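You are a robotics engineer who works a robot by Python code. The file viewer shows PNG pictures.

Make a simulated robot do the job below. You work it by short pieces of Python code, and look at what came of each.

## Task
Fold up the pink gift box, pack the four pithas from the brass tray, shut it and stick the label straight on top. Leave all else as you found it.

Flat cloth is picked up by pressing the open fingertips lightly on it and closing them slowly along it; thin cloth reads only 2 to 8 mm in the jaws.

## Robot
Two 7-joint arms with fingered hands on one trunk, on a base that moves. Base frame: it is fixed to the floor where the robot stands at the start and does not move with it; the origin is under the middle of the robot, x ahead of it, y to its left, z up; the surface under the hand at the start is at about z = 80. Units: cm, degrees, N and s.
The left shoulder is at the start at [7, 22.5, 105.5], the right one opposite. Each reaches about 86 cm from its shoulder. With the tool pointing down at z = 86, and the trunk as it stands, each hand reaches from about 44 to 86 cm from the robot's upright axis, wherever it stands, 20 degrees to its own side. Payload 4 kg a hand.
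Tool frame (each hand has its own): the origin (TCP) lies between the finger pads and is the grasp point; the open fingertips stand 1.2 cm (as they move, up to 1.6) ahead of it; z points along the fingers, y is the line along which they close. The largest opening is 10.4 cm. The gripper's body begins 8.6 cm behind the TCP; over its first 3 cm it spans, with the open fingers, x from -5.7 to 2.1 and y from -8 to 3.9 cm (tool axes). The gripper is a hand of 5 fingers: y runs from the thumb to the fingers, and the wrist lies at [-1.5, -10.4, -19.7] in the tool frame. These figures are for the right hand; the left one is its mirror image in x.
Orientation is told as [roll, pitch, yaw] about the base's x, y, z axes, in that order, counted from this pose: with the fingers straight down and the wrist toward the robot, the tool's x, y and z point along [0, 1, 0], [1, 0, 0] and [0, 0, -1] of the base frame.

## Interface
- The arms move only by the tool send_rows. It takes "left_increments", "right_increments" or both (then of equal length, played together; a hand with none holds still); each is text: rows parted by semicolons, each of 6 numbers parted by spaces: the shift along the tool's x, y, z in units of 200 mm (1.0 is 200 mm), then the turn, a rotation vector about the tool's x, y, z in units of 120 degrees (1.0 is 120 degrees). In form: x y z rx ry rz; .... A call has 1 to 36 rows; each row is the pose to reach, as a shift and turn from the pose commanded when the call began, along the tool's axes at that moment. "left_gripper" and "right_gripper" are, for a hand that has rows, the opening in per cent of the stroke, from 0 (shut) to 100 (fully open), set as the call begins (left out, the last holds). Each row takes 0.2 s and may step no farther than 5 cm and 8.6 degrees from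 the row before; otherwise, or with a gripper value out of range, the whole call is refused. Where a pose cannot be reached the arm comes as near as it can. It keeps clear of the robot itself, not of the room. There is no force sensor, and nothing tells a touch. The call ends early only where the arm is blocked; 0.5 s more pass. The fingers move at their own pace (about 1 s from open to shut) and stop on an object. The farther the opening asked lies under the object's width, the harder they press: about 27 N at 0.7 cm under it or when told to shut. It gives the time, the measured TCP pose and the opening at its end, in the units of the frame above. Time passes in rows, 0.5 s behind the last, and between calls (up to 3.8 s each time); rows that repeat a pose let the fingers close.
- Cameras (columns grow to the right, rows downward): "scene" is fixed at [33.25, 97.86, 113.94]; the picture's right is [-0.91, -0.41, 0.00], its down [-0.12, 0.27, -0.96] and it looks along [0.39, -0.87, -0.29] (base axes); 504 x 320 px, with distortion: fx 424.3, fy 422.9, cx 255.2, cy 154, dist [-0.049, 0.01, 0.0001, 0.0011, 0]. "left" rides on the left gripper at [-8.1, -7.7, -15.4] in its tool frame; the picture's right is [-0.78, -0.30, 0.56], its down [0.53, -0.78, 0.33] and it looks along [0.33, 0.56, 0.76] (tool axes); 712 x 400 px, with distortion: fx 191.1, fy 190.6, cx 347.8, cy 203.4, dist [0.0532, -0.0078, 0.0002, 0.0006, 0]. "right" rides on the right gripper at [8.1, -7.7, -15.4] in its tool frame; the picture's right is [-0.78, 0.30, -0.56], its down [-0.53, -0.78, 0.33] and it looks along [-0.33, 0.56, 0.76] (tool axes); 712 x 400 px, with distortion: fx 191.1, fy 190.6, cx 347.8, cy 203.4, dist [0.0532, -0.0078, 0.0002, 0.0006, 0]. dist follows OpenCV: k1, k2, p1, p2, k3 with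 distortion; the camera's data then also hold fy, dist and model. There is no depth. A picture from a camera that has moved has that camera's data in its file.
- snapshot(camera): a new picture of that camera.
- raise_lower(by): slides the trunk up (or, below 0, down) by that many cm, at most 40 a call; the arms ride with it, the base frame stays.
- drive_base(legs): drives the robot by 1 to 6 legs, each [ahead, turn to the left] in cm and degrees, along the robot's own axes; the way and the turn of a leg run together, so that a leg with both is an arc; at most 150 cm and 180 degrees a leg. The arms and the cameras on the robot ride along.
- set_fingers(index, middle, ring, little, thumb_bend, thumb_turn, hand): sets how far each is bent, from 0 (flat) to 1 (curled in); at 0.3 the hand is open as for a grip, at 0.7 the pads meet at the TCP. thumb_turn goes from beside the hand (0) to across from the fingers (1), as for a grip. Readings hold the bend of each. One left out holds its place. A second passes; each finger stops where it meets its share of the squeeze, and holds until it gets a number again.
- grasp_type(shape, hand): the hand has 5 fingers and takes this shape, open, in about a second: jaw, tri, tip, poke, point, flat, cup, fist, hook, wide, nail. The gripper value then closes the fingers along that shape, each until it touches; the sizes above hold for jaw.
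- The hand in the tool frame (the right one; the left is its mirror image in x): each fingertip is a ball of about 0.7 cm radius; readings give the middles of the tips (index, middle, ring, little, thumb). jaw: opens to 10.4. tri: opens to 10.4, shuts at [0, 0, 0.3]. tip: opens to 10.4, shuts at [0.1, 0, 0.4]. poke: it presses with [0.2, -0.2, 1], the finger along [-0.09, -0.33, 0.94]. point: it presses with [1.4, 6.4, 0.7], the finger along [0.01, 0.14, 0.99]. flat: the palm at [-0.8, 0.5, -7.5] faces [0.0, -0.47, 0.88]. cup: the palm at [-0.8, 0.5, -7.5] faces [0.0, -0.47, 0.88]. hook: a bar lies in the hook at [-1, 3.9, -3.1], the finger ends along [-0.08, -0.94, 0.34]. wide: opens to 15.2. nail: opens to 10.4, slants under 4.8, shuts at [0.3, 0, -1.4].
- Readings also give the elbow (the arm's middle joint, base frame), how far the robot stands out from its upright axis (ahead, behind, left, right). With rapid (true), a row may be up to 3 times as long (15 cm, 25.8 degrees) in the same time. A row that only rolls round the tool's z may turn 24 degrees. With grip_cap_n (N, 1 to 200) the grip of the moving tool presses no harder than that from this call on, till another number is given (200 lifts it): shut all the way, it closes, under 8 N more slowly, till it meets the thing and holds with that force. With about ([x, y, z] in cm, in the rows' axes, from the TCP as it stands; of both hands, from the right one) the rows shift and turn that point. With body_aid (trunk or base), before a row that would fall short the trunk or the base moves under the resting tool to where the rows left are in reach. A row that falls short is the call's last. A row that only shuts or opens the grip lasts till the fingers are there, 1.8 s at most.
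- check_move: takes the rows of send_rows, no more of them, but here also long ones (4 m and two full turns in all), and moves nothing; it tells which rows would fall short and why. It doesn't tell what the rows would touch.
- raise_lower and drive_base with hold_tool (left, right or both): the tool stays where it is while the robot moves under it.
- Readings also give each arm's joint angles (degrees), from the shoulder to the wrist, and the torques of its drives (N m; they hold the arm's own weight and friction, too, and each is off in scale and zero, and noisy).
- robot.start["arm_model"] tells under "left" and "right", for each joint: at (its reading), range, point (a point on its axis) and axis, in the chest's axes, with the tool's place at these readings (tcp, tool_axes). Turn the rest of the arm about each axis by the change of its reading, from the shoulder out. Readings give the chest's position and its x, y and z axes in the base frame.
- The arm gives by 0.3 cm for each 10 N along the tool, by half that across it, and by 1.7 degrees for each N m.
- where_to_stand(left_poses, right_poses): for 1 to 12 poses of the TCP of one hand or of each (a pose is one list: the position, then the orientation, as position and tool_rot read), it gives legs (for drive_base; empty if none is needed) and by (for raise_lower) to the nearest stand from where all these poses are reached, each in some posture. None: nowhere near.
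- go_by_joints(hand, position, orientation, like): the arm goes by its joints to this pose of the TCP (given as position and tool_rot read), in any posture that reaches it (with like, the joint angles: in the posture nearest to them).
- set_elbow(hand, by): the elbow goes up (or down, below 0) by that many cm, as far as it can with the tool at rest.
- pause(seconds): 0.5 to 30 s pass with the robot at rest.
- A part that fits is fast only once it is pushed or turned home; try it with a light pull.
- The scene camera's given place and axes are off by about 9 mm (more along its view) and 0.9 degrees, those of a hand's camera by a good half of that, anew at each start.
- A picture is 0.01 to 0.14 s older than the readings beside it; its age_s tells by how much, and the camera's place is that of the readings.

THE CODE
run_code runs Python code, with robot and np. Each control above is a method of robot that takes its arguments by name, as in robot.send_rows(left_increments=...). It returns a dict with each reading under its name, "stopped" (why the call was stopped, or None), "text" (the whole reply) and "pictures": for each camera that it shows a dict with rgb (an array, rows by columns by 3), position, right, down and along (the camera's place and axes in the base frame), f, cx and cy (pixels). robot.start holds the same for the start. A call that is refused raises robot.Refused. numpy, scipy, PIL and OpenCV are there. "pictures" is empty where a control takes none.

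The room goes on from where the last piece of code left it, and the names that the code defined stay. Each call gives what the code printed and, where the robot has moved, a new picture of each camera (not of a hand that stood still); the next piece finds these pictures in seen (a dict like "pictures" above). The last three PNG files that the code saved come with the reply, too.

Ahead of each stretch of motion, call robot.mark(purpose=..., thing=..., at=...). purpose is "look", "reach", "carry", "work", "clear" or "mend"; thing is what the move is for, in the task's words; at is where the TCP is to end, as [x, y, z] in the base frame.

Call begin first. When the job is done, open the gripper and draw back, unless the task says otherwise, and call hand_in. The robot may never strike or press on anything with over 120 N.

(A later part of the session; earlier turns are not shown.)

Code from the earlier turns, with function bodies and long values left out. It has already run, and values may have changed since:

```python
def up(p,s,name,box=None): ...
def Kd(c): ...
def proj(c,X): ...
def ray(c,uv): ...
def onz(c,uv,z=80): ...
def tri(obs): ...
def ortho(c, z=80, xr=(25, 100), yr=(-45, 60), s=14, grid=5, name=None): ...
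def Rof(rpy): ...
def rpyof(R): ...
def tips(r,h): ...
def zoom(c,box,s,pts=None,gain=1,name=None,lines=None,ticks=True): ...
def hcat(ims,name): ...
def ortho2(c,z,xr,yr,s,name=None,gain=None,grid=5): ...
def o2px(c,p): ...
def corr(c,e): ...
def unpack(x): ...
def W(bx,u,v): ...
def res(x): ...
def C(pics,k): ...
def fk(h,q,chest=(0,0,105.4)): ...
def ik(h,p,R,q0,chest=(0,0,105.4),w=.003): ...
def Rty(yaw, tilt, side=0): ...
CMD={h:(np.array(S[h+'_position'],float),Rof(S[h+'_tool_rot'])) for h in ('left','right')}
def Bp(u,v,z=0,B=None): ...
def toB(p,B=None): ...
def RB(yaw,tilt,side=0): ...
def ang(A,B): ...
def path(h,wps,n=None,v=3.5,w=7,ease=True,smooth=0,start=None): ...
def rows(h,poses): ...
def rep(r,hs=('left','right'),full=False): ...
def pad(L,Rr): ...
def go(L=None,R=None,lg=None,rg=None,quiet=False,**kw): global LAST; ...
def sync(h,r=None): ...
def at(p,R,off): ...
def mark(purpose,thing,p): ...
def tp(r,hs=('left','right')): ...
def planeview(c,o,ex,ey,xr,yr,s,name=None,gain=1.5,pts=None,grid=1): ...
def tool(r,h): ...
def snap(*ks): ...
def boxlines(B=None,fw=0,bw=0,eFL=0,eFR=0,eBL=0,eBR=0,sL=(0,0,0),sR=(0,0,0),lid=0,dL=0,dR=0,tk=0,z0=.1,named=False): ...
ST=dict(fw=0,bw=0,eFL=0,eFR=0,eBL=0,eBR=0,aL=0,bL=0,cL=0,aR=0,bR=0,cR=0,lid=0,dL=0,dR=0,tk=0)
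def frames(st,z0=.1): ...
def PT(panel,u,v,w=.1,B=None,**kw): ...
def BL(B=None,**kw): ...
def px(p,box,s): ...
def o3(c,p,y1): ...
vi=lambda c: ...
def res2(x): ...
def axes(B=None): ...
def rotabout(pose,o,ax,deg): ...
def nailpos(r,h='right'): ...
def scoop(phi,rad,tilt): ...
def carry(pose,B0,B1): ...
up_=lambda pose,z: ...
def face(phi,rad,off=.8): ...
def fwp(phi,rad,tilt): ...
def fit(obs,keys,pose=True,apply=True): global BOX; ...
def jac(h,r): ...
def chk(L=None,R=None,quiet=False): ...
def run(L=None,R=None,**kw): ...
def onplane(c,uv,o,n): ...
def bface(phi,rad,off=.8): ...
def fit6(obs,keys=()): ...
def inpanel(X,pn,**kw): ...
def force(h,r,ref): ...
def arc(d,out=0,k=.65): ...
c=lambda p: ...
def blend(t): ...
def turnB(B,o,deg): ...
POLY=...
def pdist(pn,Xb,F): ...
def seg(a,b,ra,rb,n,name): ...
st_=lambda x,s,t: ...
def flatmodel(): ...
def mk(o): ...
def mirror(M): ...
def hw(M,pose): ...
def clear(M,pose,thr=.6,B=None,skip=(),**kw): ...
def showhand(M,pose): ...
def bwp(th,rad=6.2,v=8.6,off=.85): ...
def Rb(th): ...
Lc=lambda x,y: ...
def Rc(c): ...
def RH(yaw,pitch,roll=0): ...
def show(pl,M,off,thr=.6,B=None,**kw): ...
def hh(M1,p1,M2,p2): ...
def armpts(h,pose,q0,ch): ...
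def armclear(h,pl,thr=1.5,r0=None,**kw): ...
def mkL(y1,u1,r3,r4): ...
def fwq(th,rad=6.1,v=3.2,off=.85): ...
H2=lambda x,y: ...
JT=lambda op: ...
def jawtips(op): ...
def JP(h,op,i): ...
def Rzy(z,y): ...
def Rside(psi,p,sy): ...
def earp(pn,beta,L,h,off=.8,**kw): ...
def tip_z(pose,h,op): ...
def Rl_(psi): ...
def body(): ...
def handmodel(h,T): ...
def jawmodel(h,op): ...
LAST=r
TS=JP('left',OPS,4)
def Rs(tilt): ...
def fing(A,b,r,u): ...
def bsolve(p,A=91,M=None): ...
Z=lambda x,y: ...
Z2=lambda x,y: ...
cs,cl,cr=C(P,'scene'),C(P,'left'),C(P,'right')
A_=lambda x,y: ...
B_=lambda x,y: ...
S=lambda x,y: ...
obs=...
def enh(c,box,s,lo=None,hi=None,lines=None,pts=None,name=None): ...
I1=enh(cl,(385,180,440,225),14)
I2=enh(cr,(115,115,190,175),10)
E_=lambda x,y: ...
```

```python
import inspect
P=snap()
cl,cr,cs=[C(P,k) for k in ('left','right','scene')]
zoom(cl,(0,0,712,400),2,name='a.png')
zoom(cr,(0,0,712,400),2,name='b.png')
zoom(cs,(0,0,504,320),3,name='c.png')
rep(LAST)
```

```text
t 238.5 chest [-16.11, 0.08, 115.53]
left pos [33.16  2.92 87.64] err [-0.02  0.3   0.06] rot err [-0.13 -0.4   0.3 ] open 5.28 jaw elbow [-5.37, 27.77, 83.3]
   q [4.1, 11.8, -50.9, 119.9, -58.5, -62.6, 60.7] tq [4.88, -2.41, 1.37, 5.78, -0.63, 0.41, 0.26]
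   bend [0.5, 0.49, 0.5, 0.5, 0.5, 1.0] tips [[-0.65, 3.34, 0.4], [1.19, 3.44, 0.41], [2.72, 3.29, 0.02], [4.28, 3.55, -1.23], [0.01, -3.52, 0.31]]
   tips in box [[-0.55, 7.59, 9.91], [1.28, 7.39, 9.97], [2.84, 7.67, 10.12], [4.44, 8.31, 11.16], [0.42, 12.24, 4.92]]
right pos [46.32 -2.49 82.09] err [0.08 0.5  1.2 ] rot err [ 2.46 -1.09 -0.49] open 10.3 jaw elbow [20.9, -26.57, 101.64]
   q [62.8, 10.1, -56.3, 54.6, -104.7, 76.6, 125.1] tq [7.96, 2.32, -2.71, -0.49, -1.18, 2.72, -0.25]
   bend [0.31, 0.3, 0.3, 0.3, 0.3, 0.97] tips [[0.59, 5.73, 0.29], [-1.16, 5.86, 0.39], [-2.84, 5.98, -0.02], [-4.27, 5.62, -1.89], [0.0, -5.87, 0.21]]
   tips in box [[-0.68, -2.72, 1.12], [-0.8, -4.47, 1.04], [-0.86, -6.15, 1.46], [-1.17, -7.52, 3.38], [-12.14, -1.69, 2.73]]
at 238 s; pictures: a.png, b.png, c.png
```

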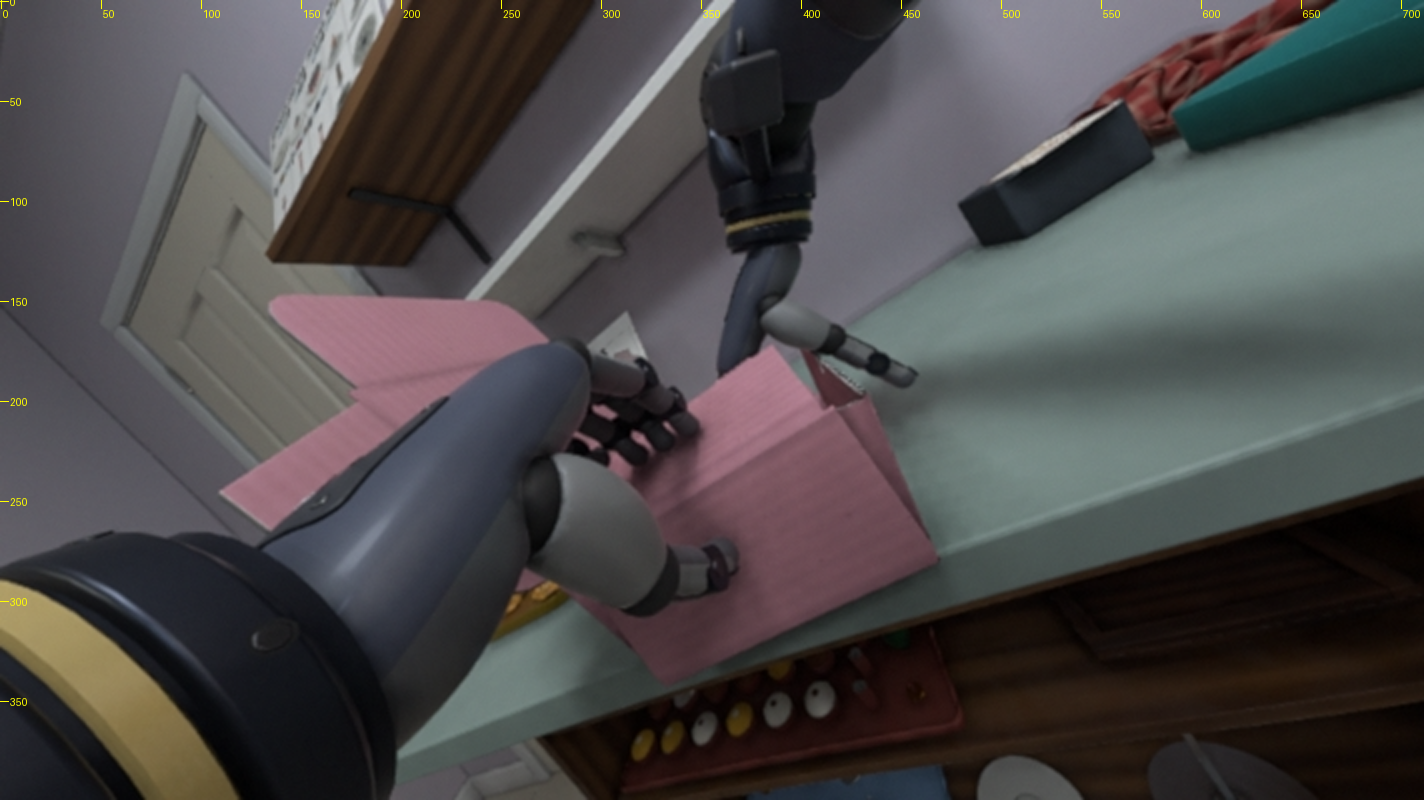

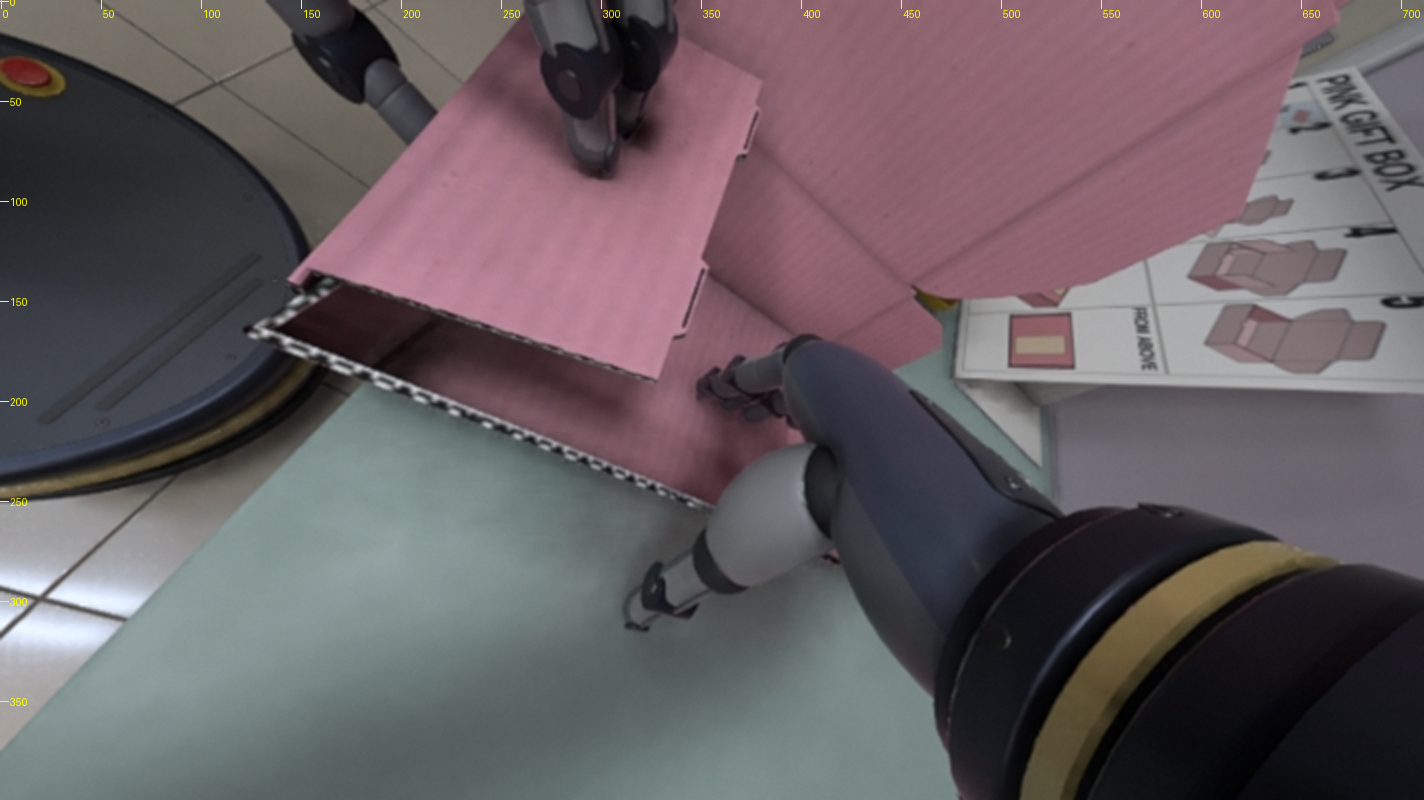

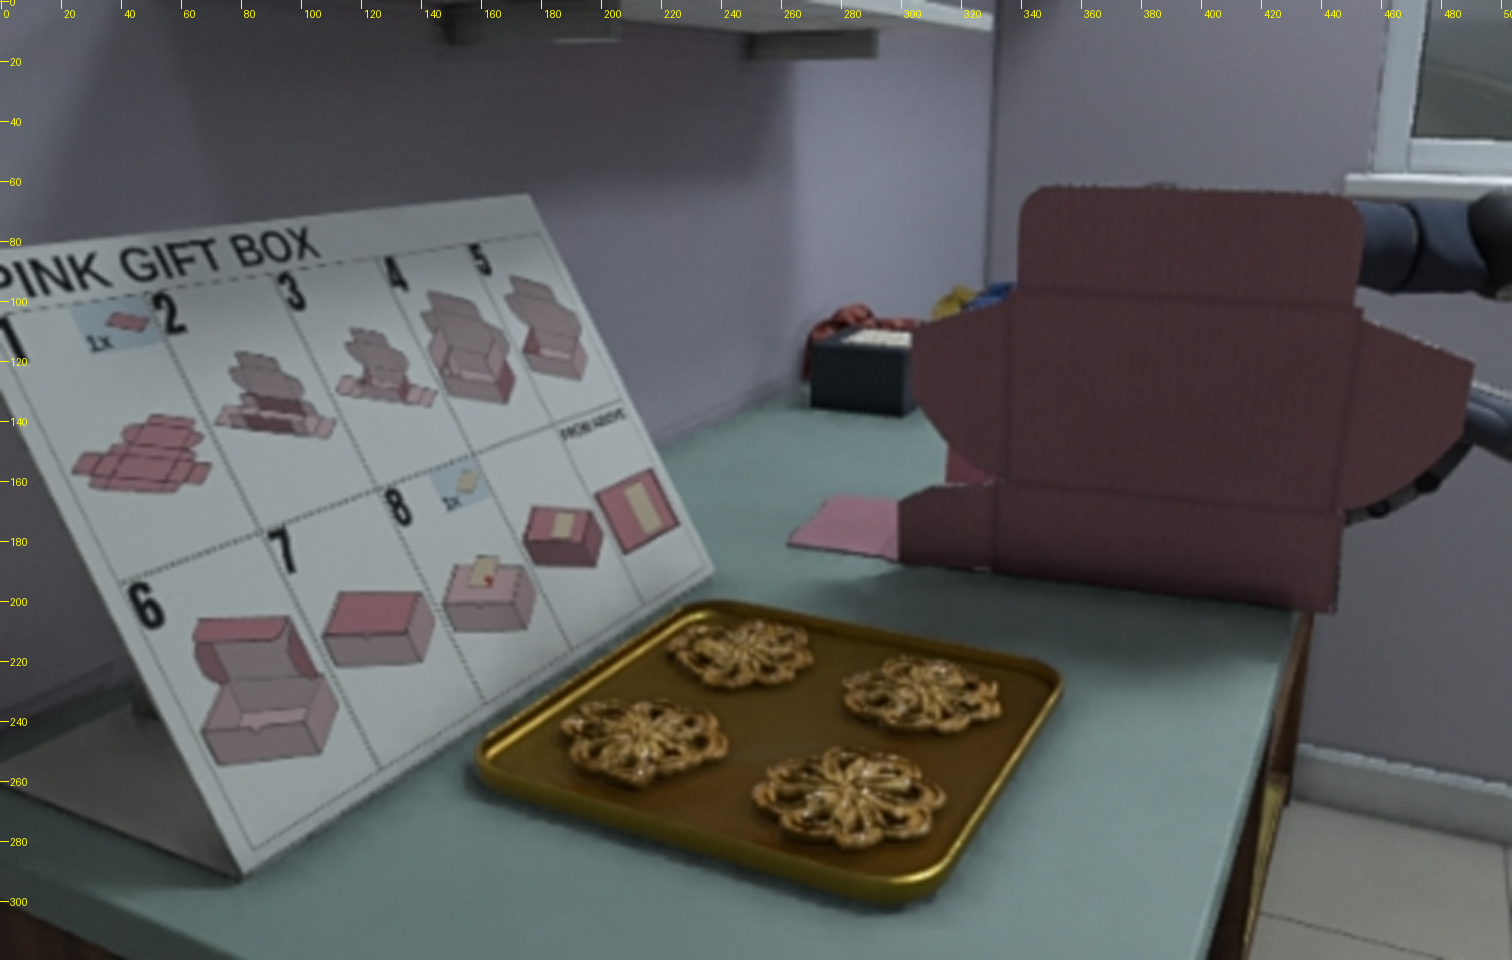

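```python
print(TS)
ph2=[(39,4.7),(31,4.3),(23,3.9),(15,3.4),(8,3.0)]
wp=[at(Bp(0.3,12.28,h),Rs(t),TS) for t,h in ph2]
M=jawmodel('left',50)
MR=jawmodel('right',100)
for (t,h),p in zip(ph2,wp):
    T=toB(p[0]+np.array(LAST['left_fingertips'])@p[1].T)
    print(t,np.round(T[:4],1).tolist(),clear(M,p,thr=.8,skip=('iL','sL','inL','stL')),hh(M,p,MR,tool(LAST,'right')))
print(list(POLY))
print(chk(path('left',wp),None))
```

```text
[-0.   -3.4   0.25]
39 [[-0.3, 6.9, 8.8], [1.5, 6.9, 8.9], [3.0, 7.2, 9.1], [4.6, 7.8, 10.2]] {'th-eBL-': 0.4, 'th-owL-': 0.0, 'lit-iwL-': 0.7, 'idx-iwL+': -0.4, 'ring-iwL-': -0.8, 'mid-iwL-': -0.4} (7.3, np.str_('idx'), np.str_('palm'))
31 [[-0.3, 6.4, 7.6], [1.5, 6.3, 7.7], [3.0, 6.7, 7.9], [4.6, 7.1, 9.1]] {'th-eBL-': 0.4, 'th-owL-': 0.0, 'lit-iwL-': -0.5, 'idx-iwL-': -0.8, 'ring-iwL-': -0.5, 'mid-iwL+': -0.8} (6.9, np.str_('idx'), np.str_('palm'))
23 [[-0.3, 6.0, 6.4], [1.5, 5.9, 6.4], [3.0, 6.2, 6.7], [4.6, 6.5, 8.0]] {'th-eBL-': 0.4, 'th-owL-': 0.0, 'idx-iwL-': -0.7, 'ring-iwL+': -0.6, 'mid-iwL-': -0.7, 'lit-iwL-': -0.6, 'ring2-iwL-': 0.2, 'idx2-iwL-': 0.0, 'mid2-iwL-': -0.0} (6.2, np.str_('idx2'), np.str_('palm'))
15 [[-0.3, 5.7, 5.0], [1.5, 5.6, 5.0], [3.0, 5.9, 5.4], [4.6, 5.9, 6.6]] {'th-eBL-': 0.3, 'th-owL-': -0.0, 'idx-iwL+': -0.4, 'ring-iwL+': -0.6, 'mid-iwL+': -0.4, 'lit-iwL+': -0.8, 'ring2-iwL+': -0.7, 'lit2-iwL-': -0.6, 'idx2-iwL-': -0.6, 'mid2-iwL-': -0.7} (5.3, np.str_('idx2'), np.str_('palm'))
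8 [[-0.3, 5.6, 3.8], [1.5, 5.5, 3.8], [3.0, 5.7, 4.2], [4.6, 5.6, 5.4]] {'th-eFL-': 0.8, 'th-eBL-': 0.3, 'th2-owL-': 0.8, 'th-owL-': -0.0, 'th2-topL-': 0.8, 'lit-iwL+': 0.0, 'ring2-iwL-': -0.9, 'lit2-iwL+': -0.9, 'idx2-iwL-': -1.0, 'mid2-iwL-': -1.0} (4.9, np.str_('idx2'), np.str_('palm'))
['base', 'fw', 'bw', 'lid', 'tk', 'eFL', 'eBL', 'dL', 'owL', 'topL', 'iwL', 'eFR', 'eBR', 'dR', 'owR', 'topR', 'iwR']
8 rows: every row is in reach
True
at 238 s; pictures: scene
```

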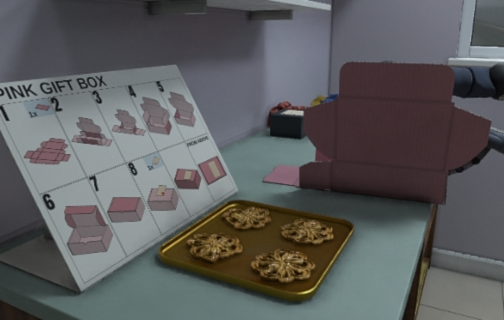

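```python
mark('work','left inner wall of the box',wp[-1][0])
r=run(L=path('left',wp[:2],n=6))
P=snap()
cl,cr,cs=[C(P,k) for k in ('left','right','scene')]
zoom(cr,(100,0,420,280),4,name='a.png')
zoom(cl,(280,130,500,360),4,name='b.png')
```

```text
t 240.2 chest [-15.95, -0.03, 115.46]
left pos [33.81  3.13 86.54] err [0.06 0.12 0.35] rot err [ 0.13 -0.49  0.2 ] open 5.23 jaw elbow [-0.3, 25.92, 83.75]
   q [12.6, 8.8, -50.1, 120.3, -39.8, -80.3, 51.5] tq [5.94, -2.93, 1.52, 3.86, 0.02, -0.03, 0.17]
   bend [0.5, 0.5, 0.5, 0.5, 0.5, 1.0] tips [[-0.65, 3.34, 0.4], [1.18, 3.33, 0.41], [2.72, 3.29, 0.02], [4.28, 3.55, -1.23], [0.01, -3.52, 0.31]]
   tips in box [[-0.22, 6.37, 8.02], [1.61, 6.38, 8.01], [3.14, 6.62, 8.33], [4.7, 7.06, 9.53], [0.42, 12.27, 4.52]]
at 240 s; pictures: scene, left, a.png, b.png
```

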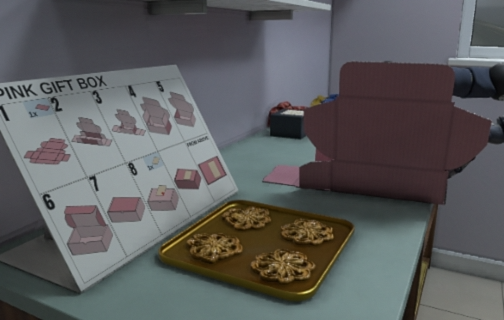

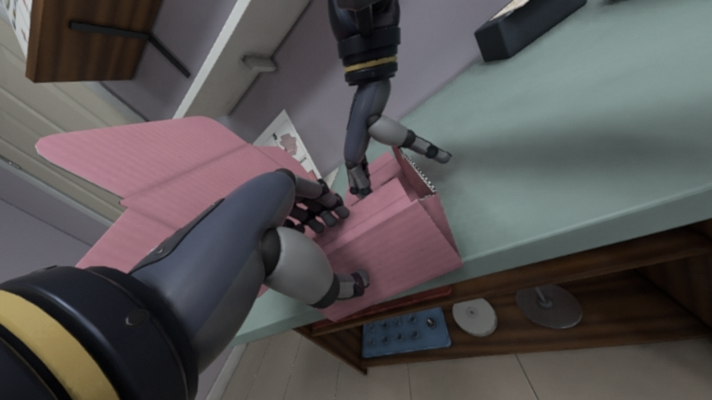

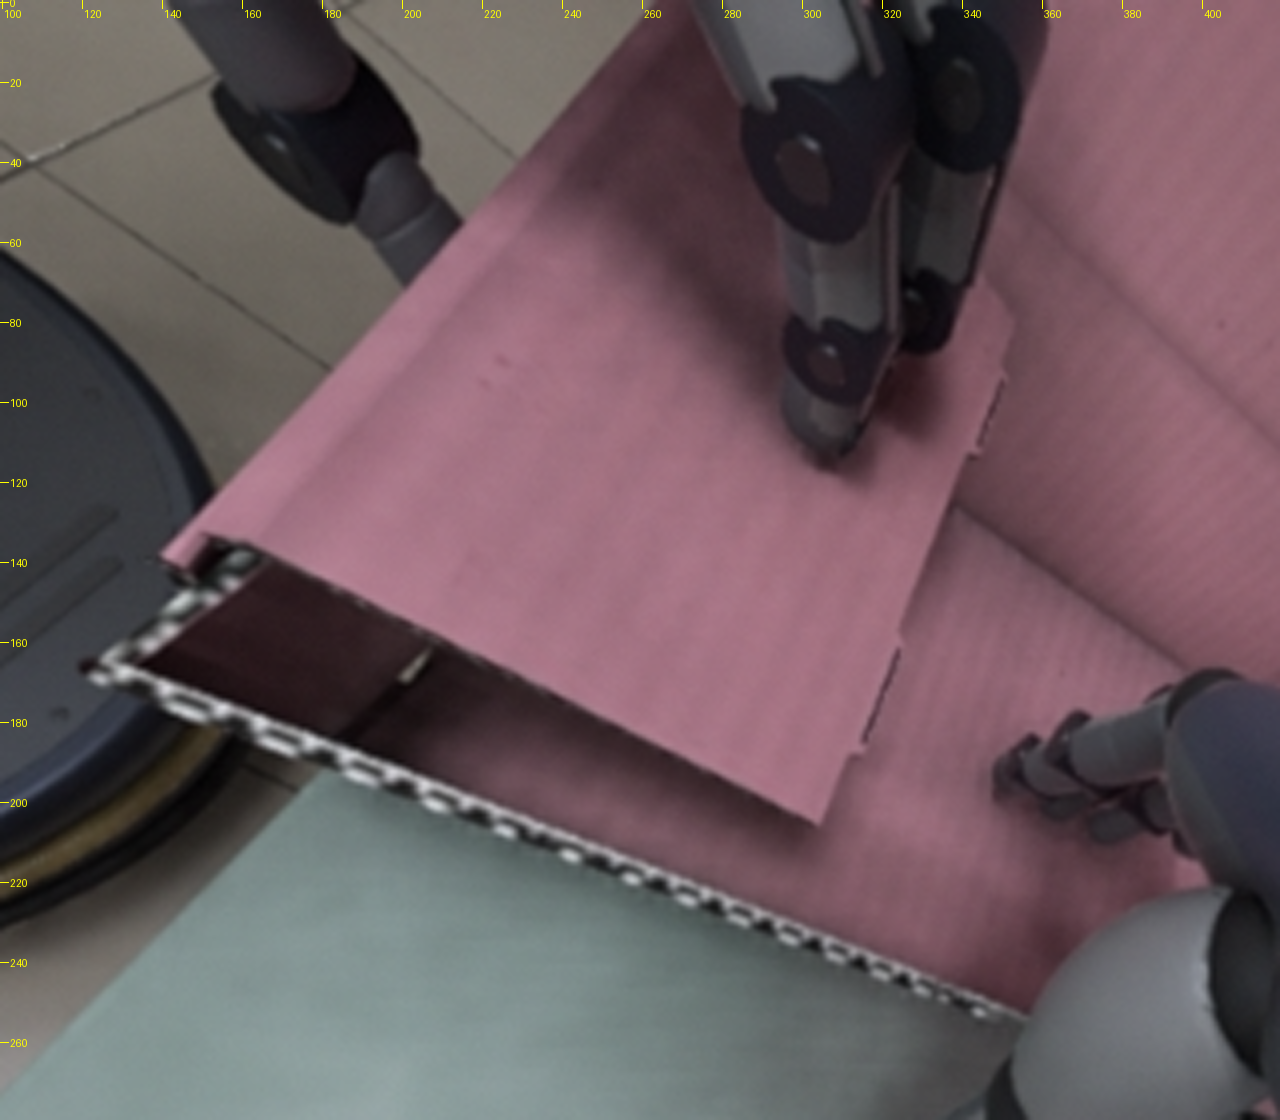

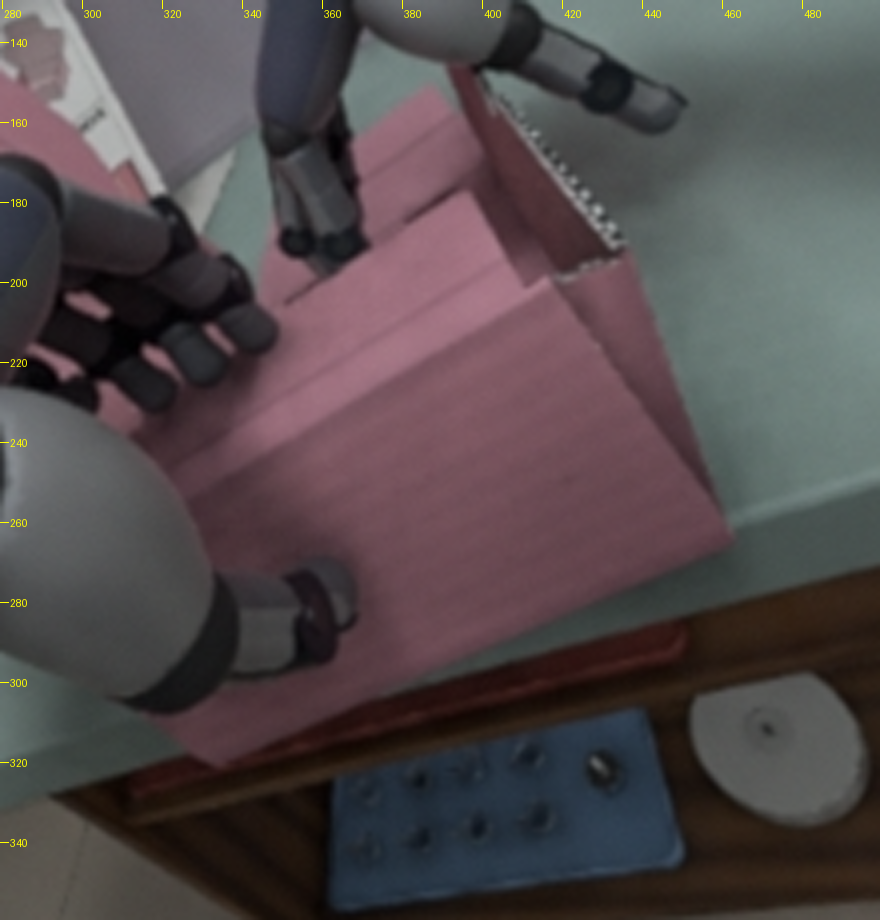

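```python
print(POLY['iwL'],POLY['topL'],POLY['eFL'],POLY['fw'],POLY['owL'])
ST.update(bL=68,cL=25,eFL=100)
zoom(cr,(100,80,380,280),5,name='a.png',lines=BL())
zoom(cl,(300,130,480,340),6,name='b.png',lines=BL())
```

```text
[(-6.6, 19.85), (6.6, 19.85), (6.6, 27.15), (-6.6, 27.15)] [(-6.9, 19.17), (6.9, 19.17), (6.9, 19.85), (-6.9, 19.85)] [(-7.45, 11.28), (-7.45, 18.05), (-13, 18.05), (-14.6, 15.8), (-14.7, 11.28)] [(-14.72, -11.28), (-7.25, -11.28), (-7.25, 11.28), (-14.72, 11.28)] [(-7.25, 11.6), (7.25, 11.6), (7.25, 19.17), (-7.25, 19.17)]
at 240 s; pictures: a.png, b.png
```

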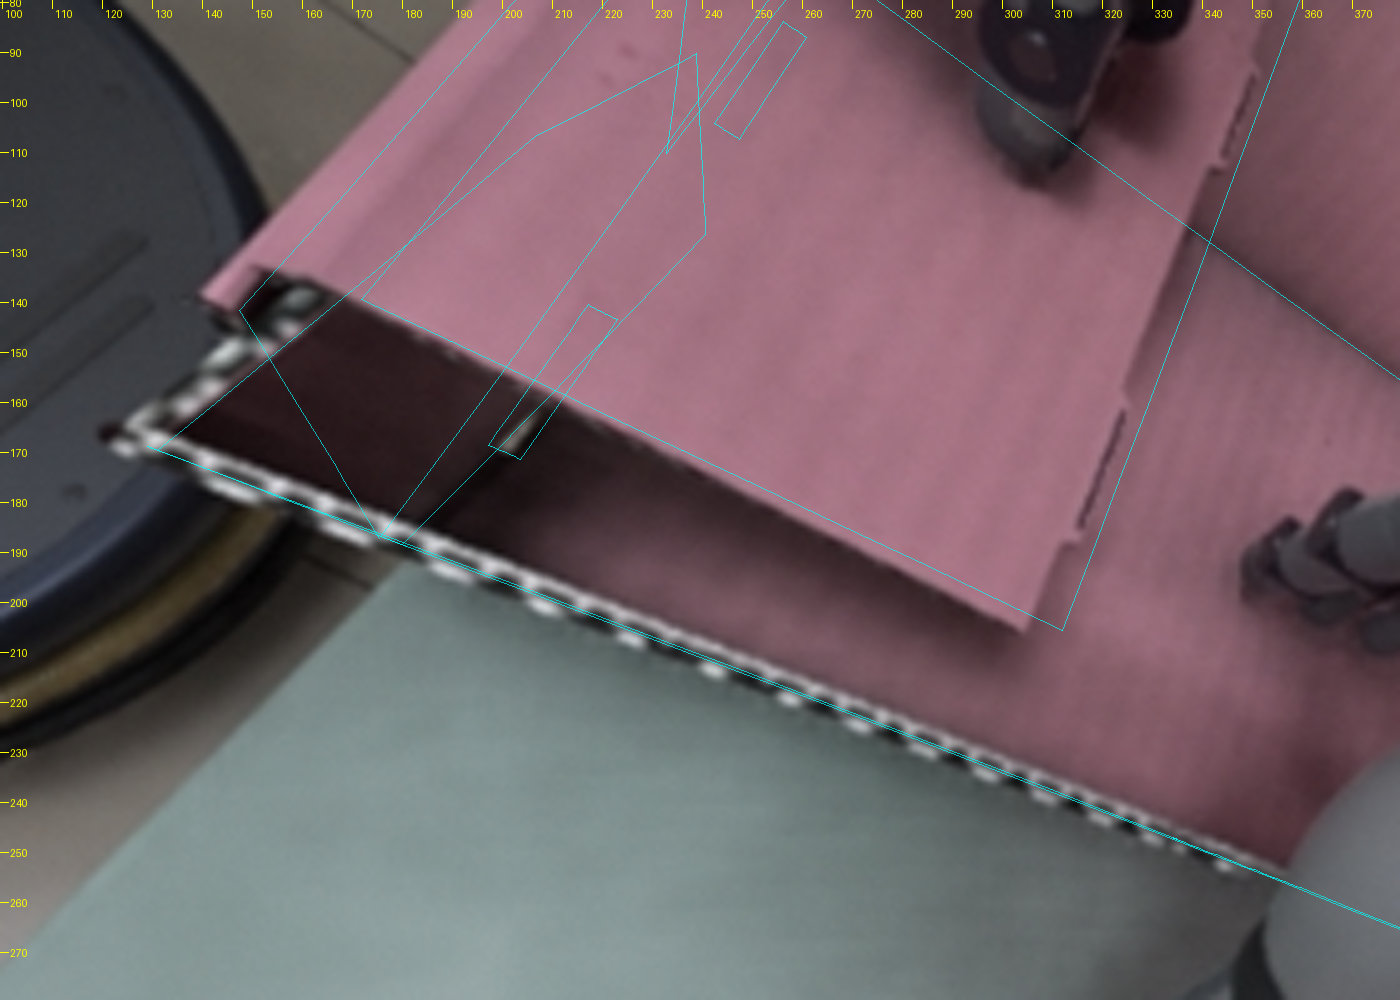

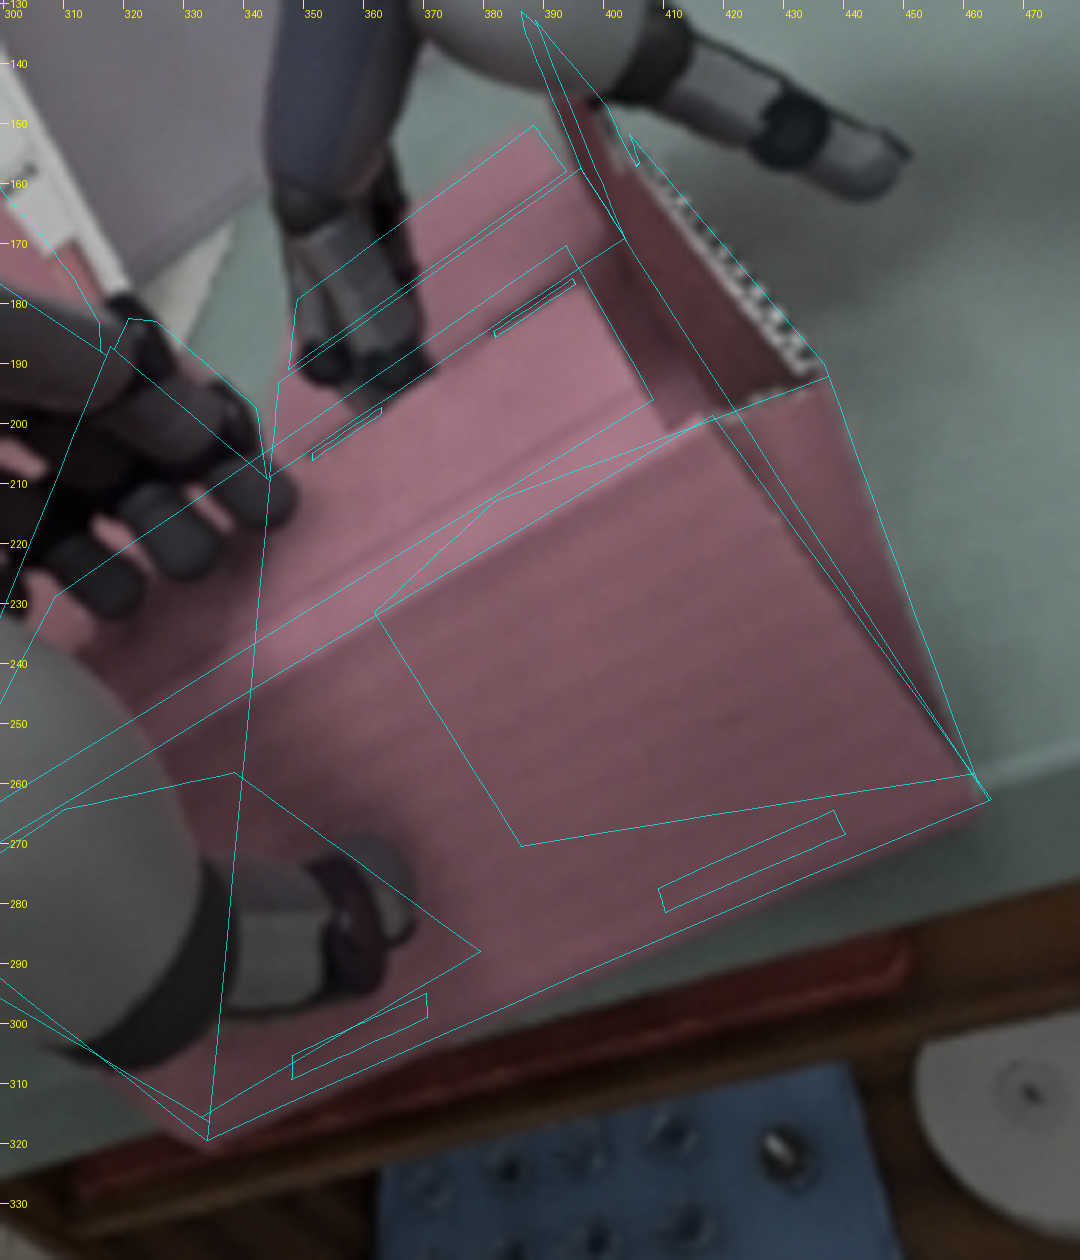

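```python
ph2=[(23,3.95),(15,3.5)]
wp=[at(Bp(0.3,12.42,h),Rs(t),TS) for t,h in ph2]
r=run(L=path('left',wp,n=6))
P=snap()
cl,cr,cs=[C(P,k) for k in ('left','right','scene')]
zoom(cr,(100,0,420,280),4,name='a.png')
zoom(cl,(280,100,500,330),4,name='b.png')
```

```text
t 241.9 chest [-15.9, -0.01, 115.5]
left pos [34.13  3.15 84.66] err [0.08 0.12 0.12] rot err [-0.14 -0.52  0.09] open 5.26 jaw elbow [3.14, 24.95, 84.92]
   q [18.9, 6.3, -45.2, 117.4, -22.1, -91.8, 46.1] tq [7.58, -3.79, 1.02, 4.32, -0.11, 0.14, 0.22]
   bend [0.5, 0.5, 0.5, 0.5, 0.5, 1.0] tips [[-0.63, 3.37, 0.37], [1.18, 3.33, 0.41], [2.72, 3.29, 0.02], [4.28, 3.55, -1.23], [0.01, -3.52, 0.31]]
   tips in box [[-0.22, 5.76, 5.29], [1.59, 5.79, 5.23], [3.14, 5.93, 5.59], [4.7, 6.02, 6.86], [0.41, 12.41, 3.5]]
at 242 s; pictures: scene, left, a.png, b.png
```

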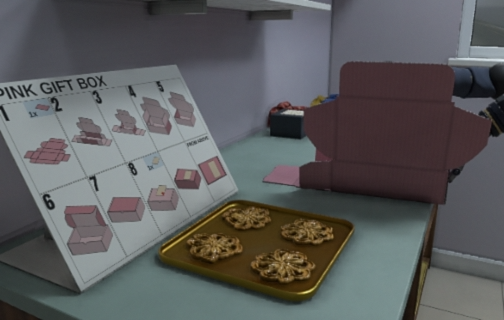

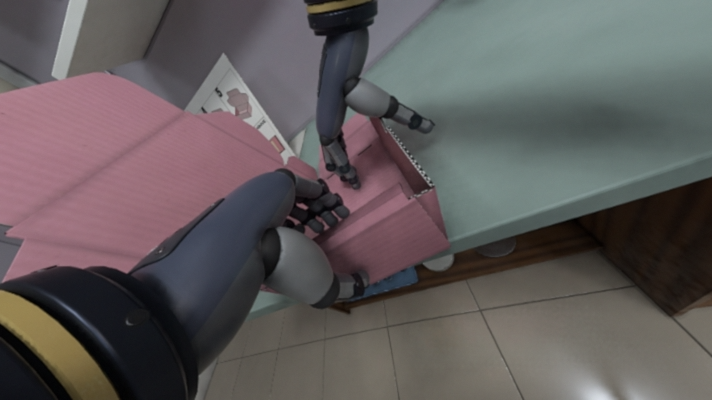

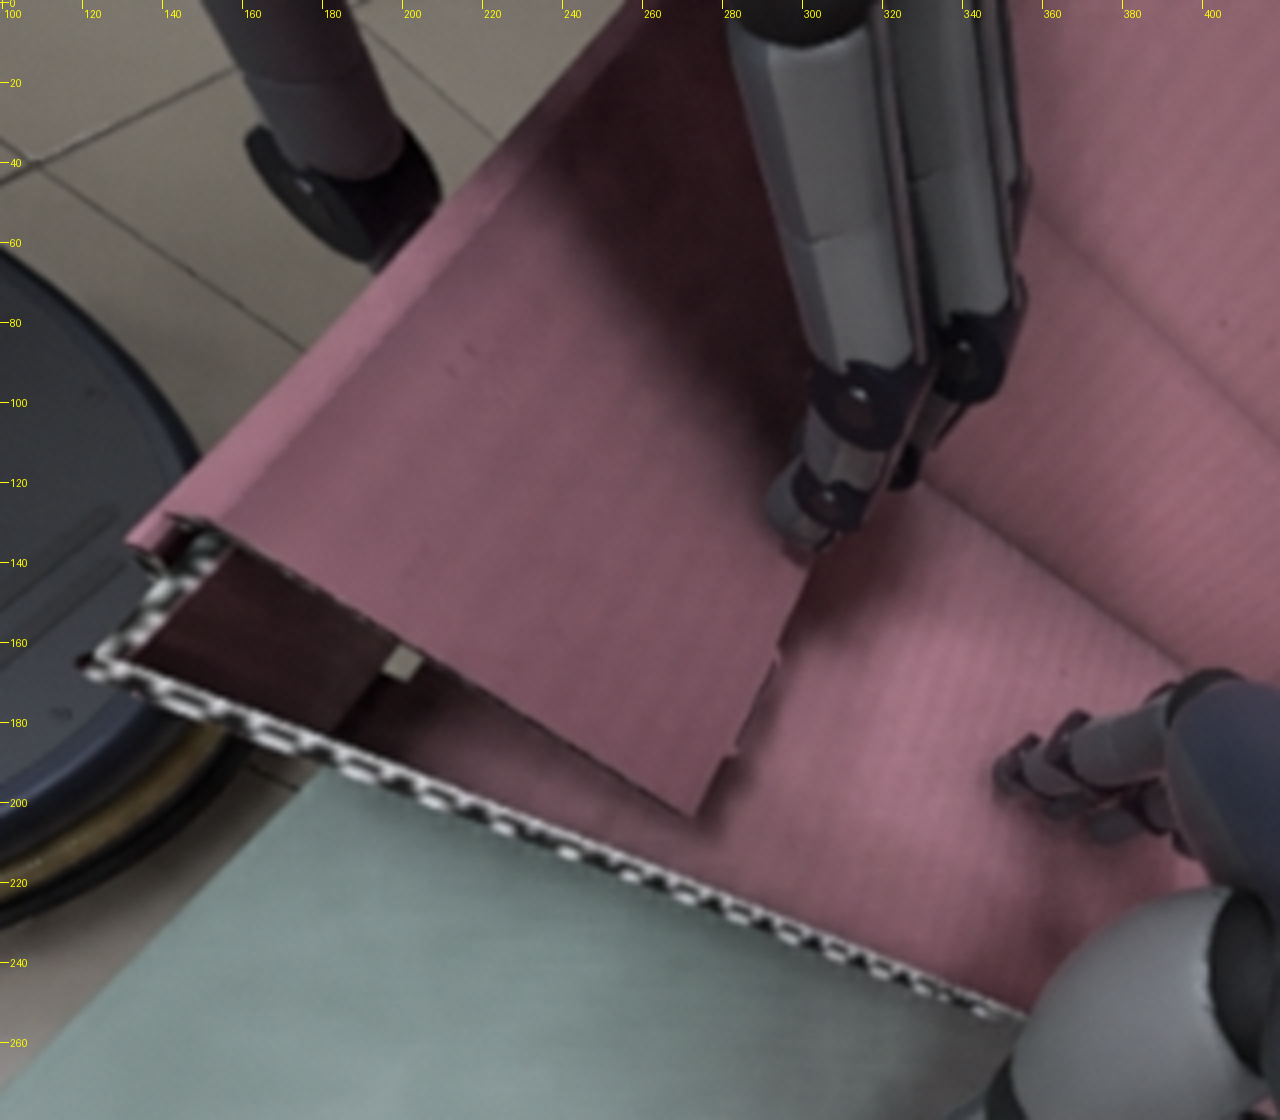

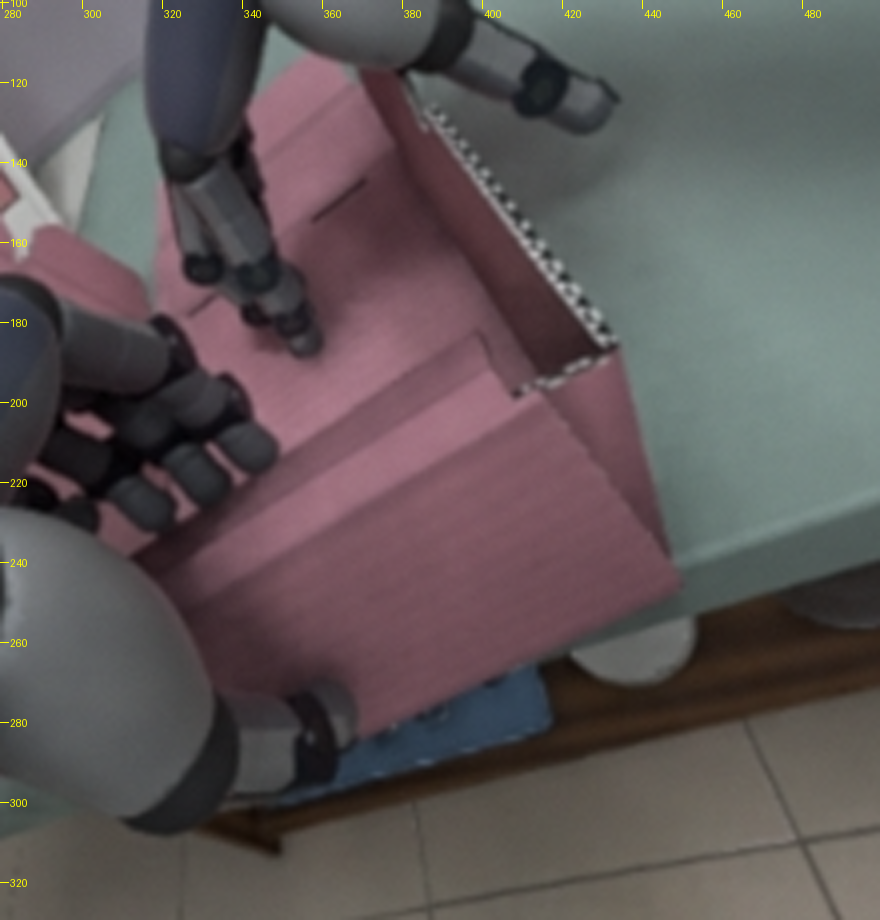

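```python
mark('work','front wall of the box',CMD['right'][0])
r=robot.set_fingers(thumb_bend=0.59,hand='right');LAST=r
rep(r,['right'])
P=snap()
cl,cr,cs=[C(P,k) for k in ('left','right','scene')]
ST.update(aL=90.5,bL=72,cL=53,eFL=90,fw=87)
zoom(cr,(100,0,420,280),4,name='a.png',lines=BL())
zoom(cl,(280,80,500,310),4,name='b.png',lines=BL())
```

```text
t 243.2 chest [-15.9, -0.01, 115.5]
right pos [46.24 -2.51 82.24] err [-0.    0.48  1.35] rot err [ 2.56 -1.09 -0.4 ] open 5.99 fingers elbow [20.88, -26.77, 101.72]
   q [62.7, 10.2, -56.2, 54.7, -104.6, 76.6, 125.0] tq [7.76, 1.62, -3.37, -1.09, -1.24, 2.87, -0.25]
   bend [0.31, 0.3, 0.3, 0.3, 0.61, 0.98] tips [[0.59, 5.73, 0.29], [-1.08, 5.97, 0.4], [-2.84, 5.98, -0.02], [-4.27, 5.62, -1.89], [0.59, -1.78, 0.28]]
   tips in box [[-0.69, -2.63, 1.28], [-0.69, -4.31, 1.17], [-0.87, -6.06, 1.62], [-1.17, -7.43, 3.54], [-8.06, -1.59, 2.26]]
at 244 s; pictures: scene, right, a.png, b.png
```

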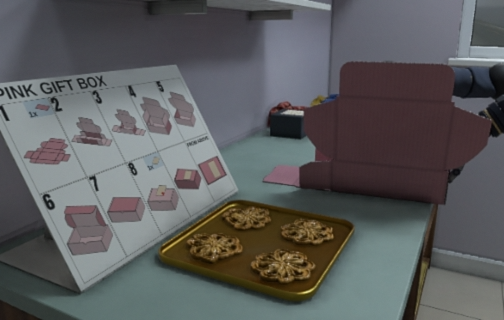

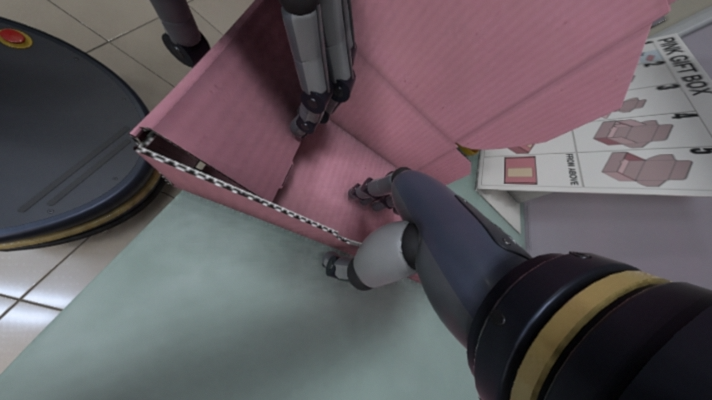

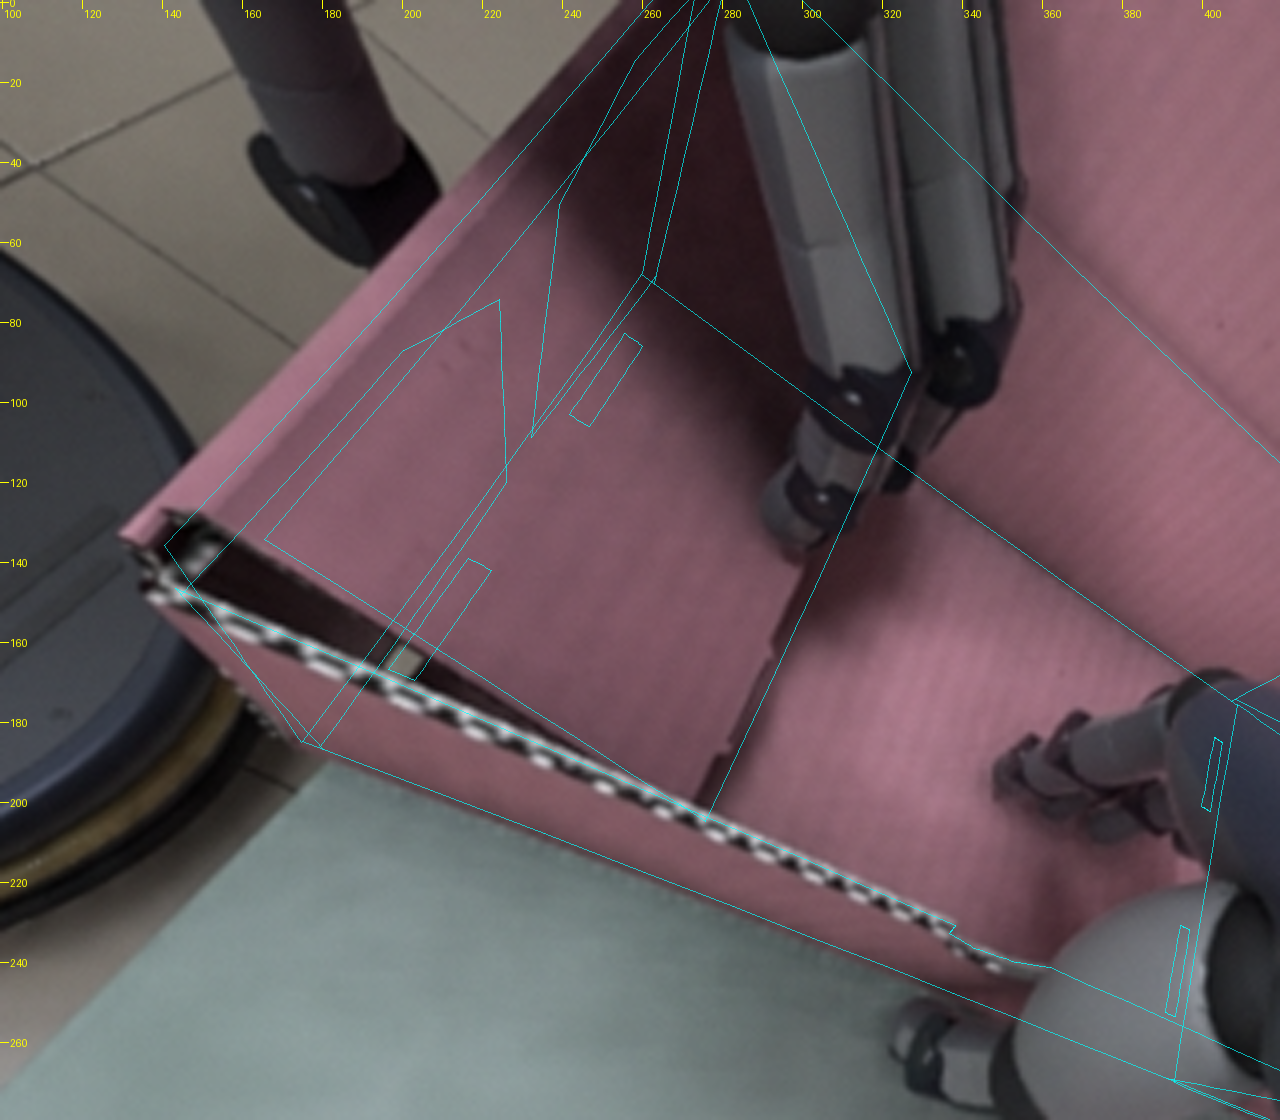

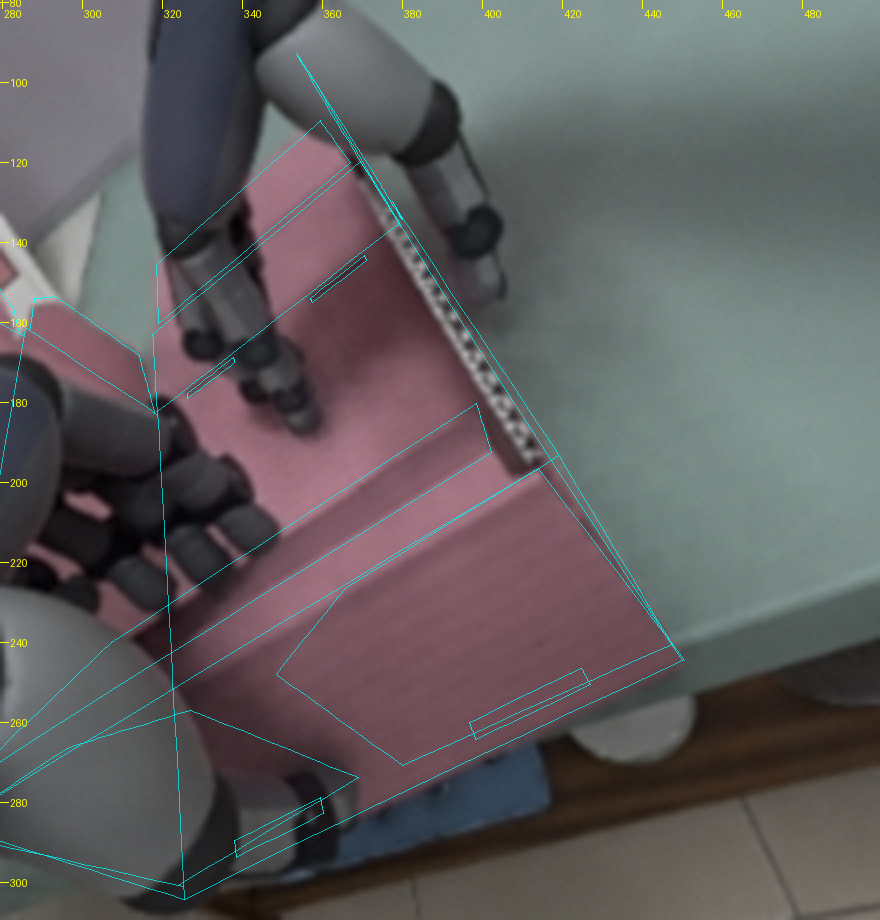

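```python
mark('work','left inner wall of the box',CMD['left'][0])
r=robot.set_fingers(index=0.88,middle=0.88,ring=0.88,hand='left');LAST=r
rep(r)
P=snap()
cl,cr,cs=[C(P,k) for k in ('left','right','scene')]
zoom(cr,(100,0,420,280),4,name='a.png')
zoom(cl,(280,80,500,310),4,name='b.png')
```

```text
t 244.8 chest [-16.02, 0.02, 115.58]
left pos [34.34  3.16 84.77] err [0.29 0.13 0.23] rot err [-0.05 -0.51 -0.38] open 4.55 fingers elbow [3.39, 24.73, 84.88]
   q [19.0, 6.4, -45.0, 117.3, -21.6, -91.4, 45.7] tq [5.51, -2.28, 0.39, 5.03, 0.35, -0.82, 0.25]
   bend [0.56, 0.56, 0.63, 0.5, 0.49, 1.0] tips [[-0.64, 2.32, 0.53], [1.12, 2.31, 0.79], [2.97, 1.76, -0.2], [4.45, 3.47, -1.23], [0.01, -3.73, 0.25]]
   tips in box [[-0.26, 6.52, 4.96], [1.5, 6.45, 4.7], [3.36, 7.23, 5.51], [4.83, 5.85, 6.96], [0.43, 12.42, 3.61]]
right pos [46.27 -2.47 82.24] err [0.03 0.52 1.35] rot err [ 2.56 -1.09 -0.3 ] open 6.47 fingers elbow [20.83, -26.89, 101.52]
   q [62.8, 10.2, -56.2, 54.7, -104.6, 76.7, 125.0] tq [7.4, 2.53, -3.17, -0.88, -1.38, 2.69, -0.3]
   bend [0.31, 0.3, 0.3, 0.3, 0.58, 0.98] tips [[0.59, 5.73, 0.29], [-1.01, 5.91, 0.42], [-2.84, 5.98, -0.02], [-4.27, 5.62, -1.89], [0.37, -2.31, 0.34]]
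   tips in box [[-0.65, -2.65, 1.28], [-0.71, -4.26, 1.16], [-0.83, -6.08, 1.62], [-1.13, -7.45, 3.54], [-8.59, -1.78, 2.27]]
at 245 s; pictures: scene, left, a.png, b.png
```

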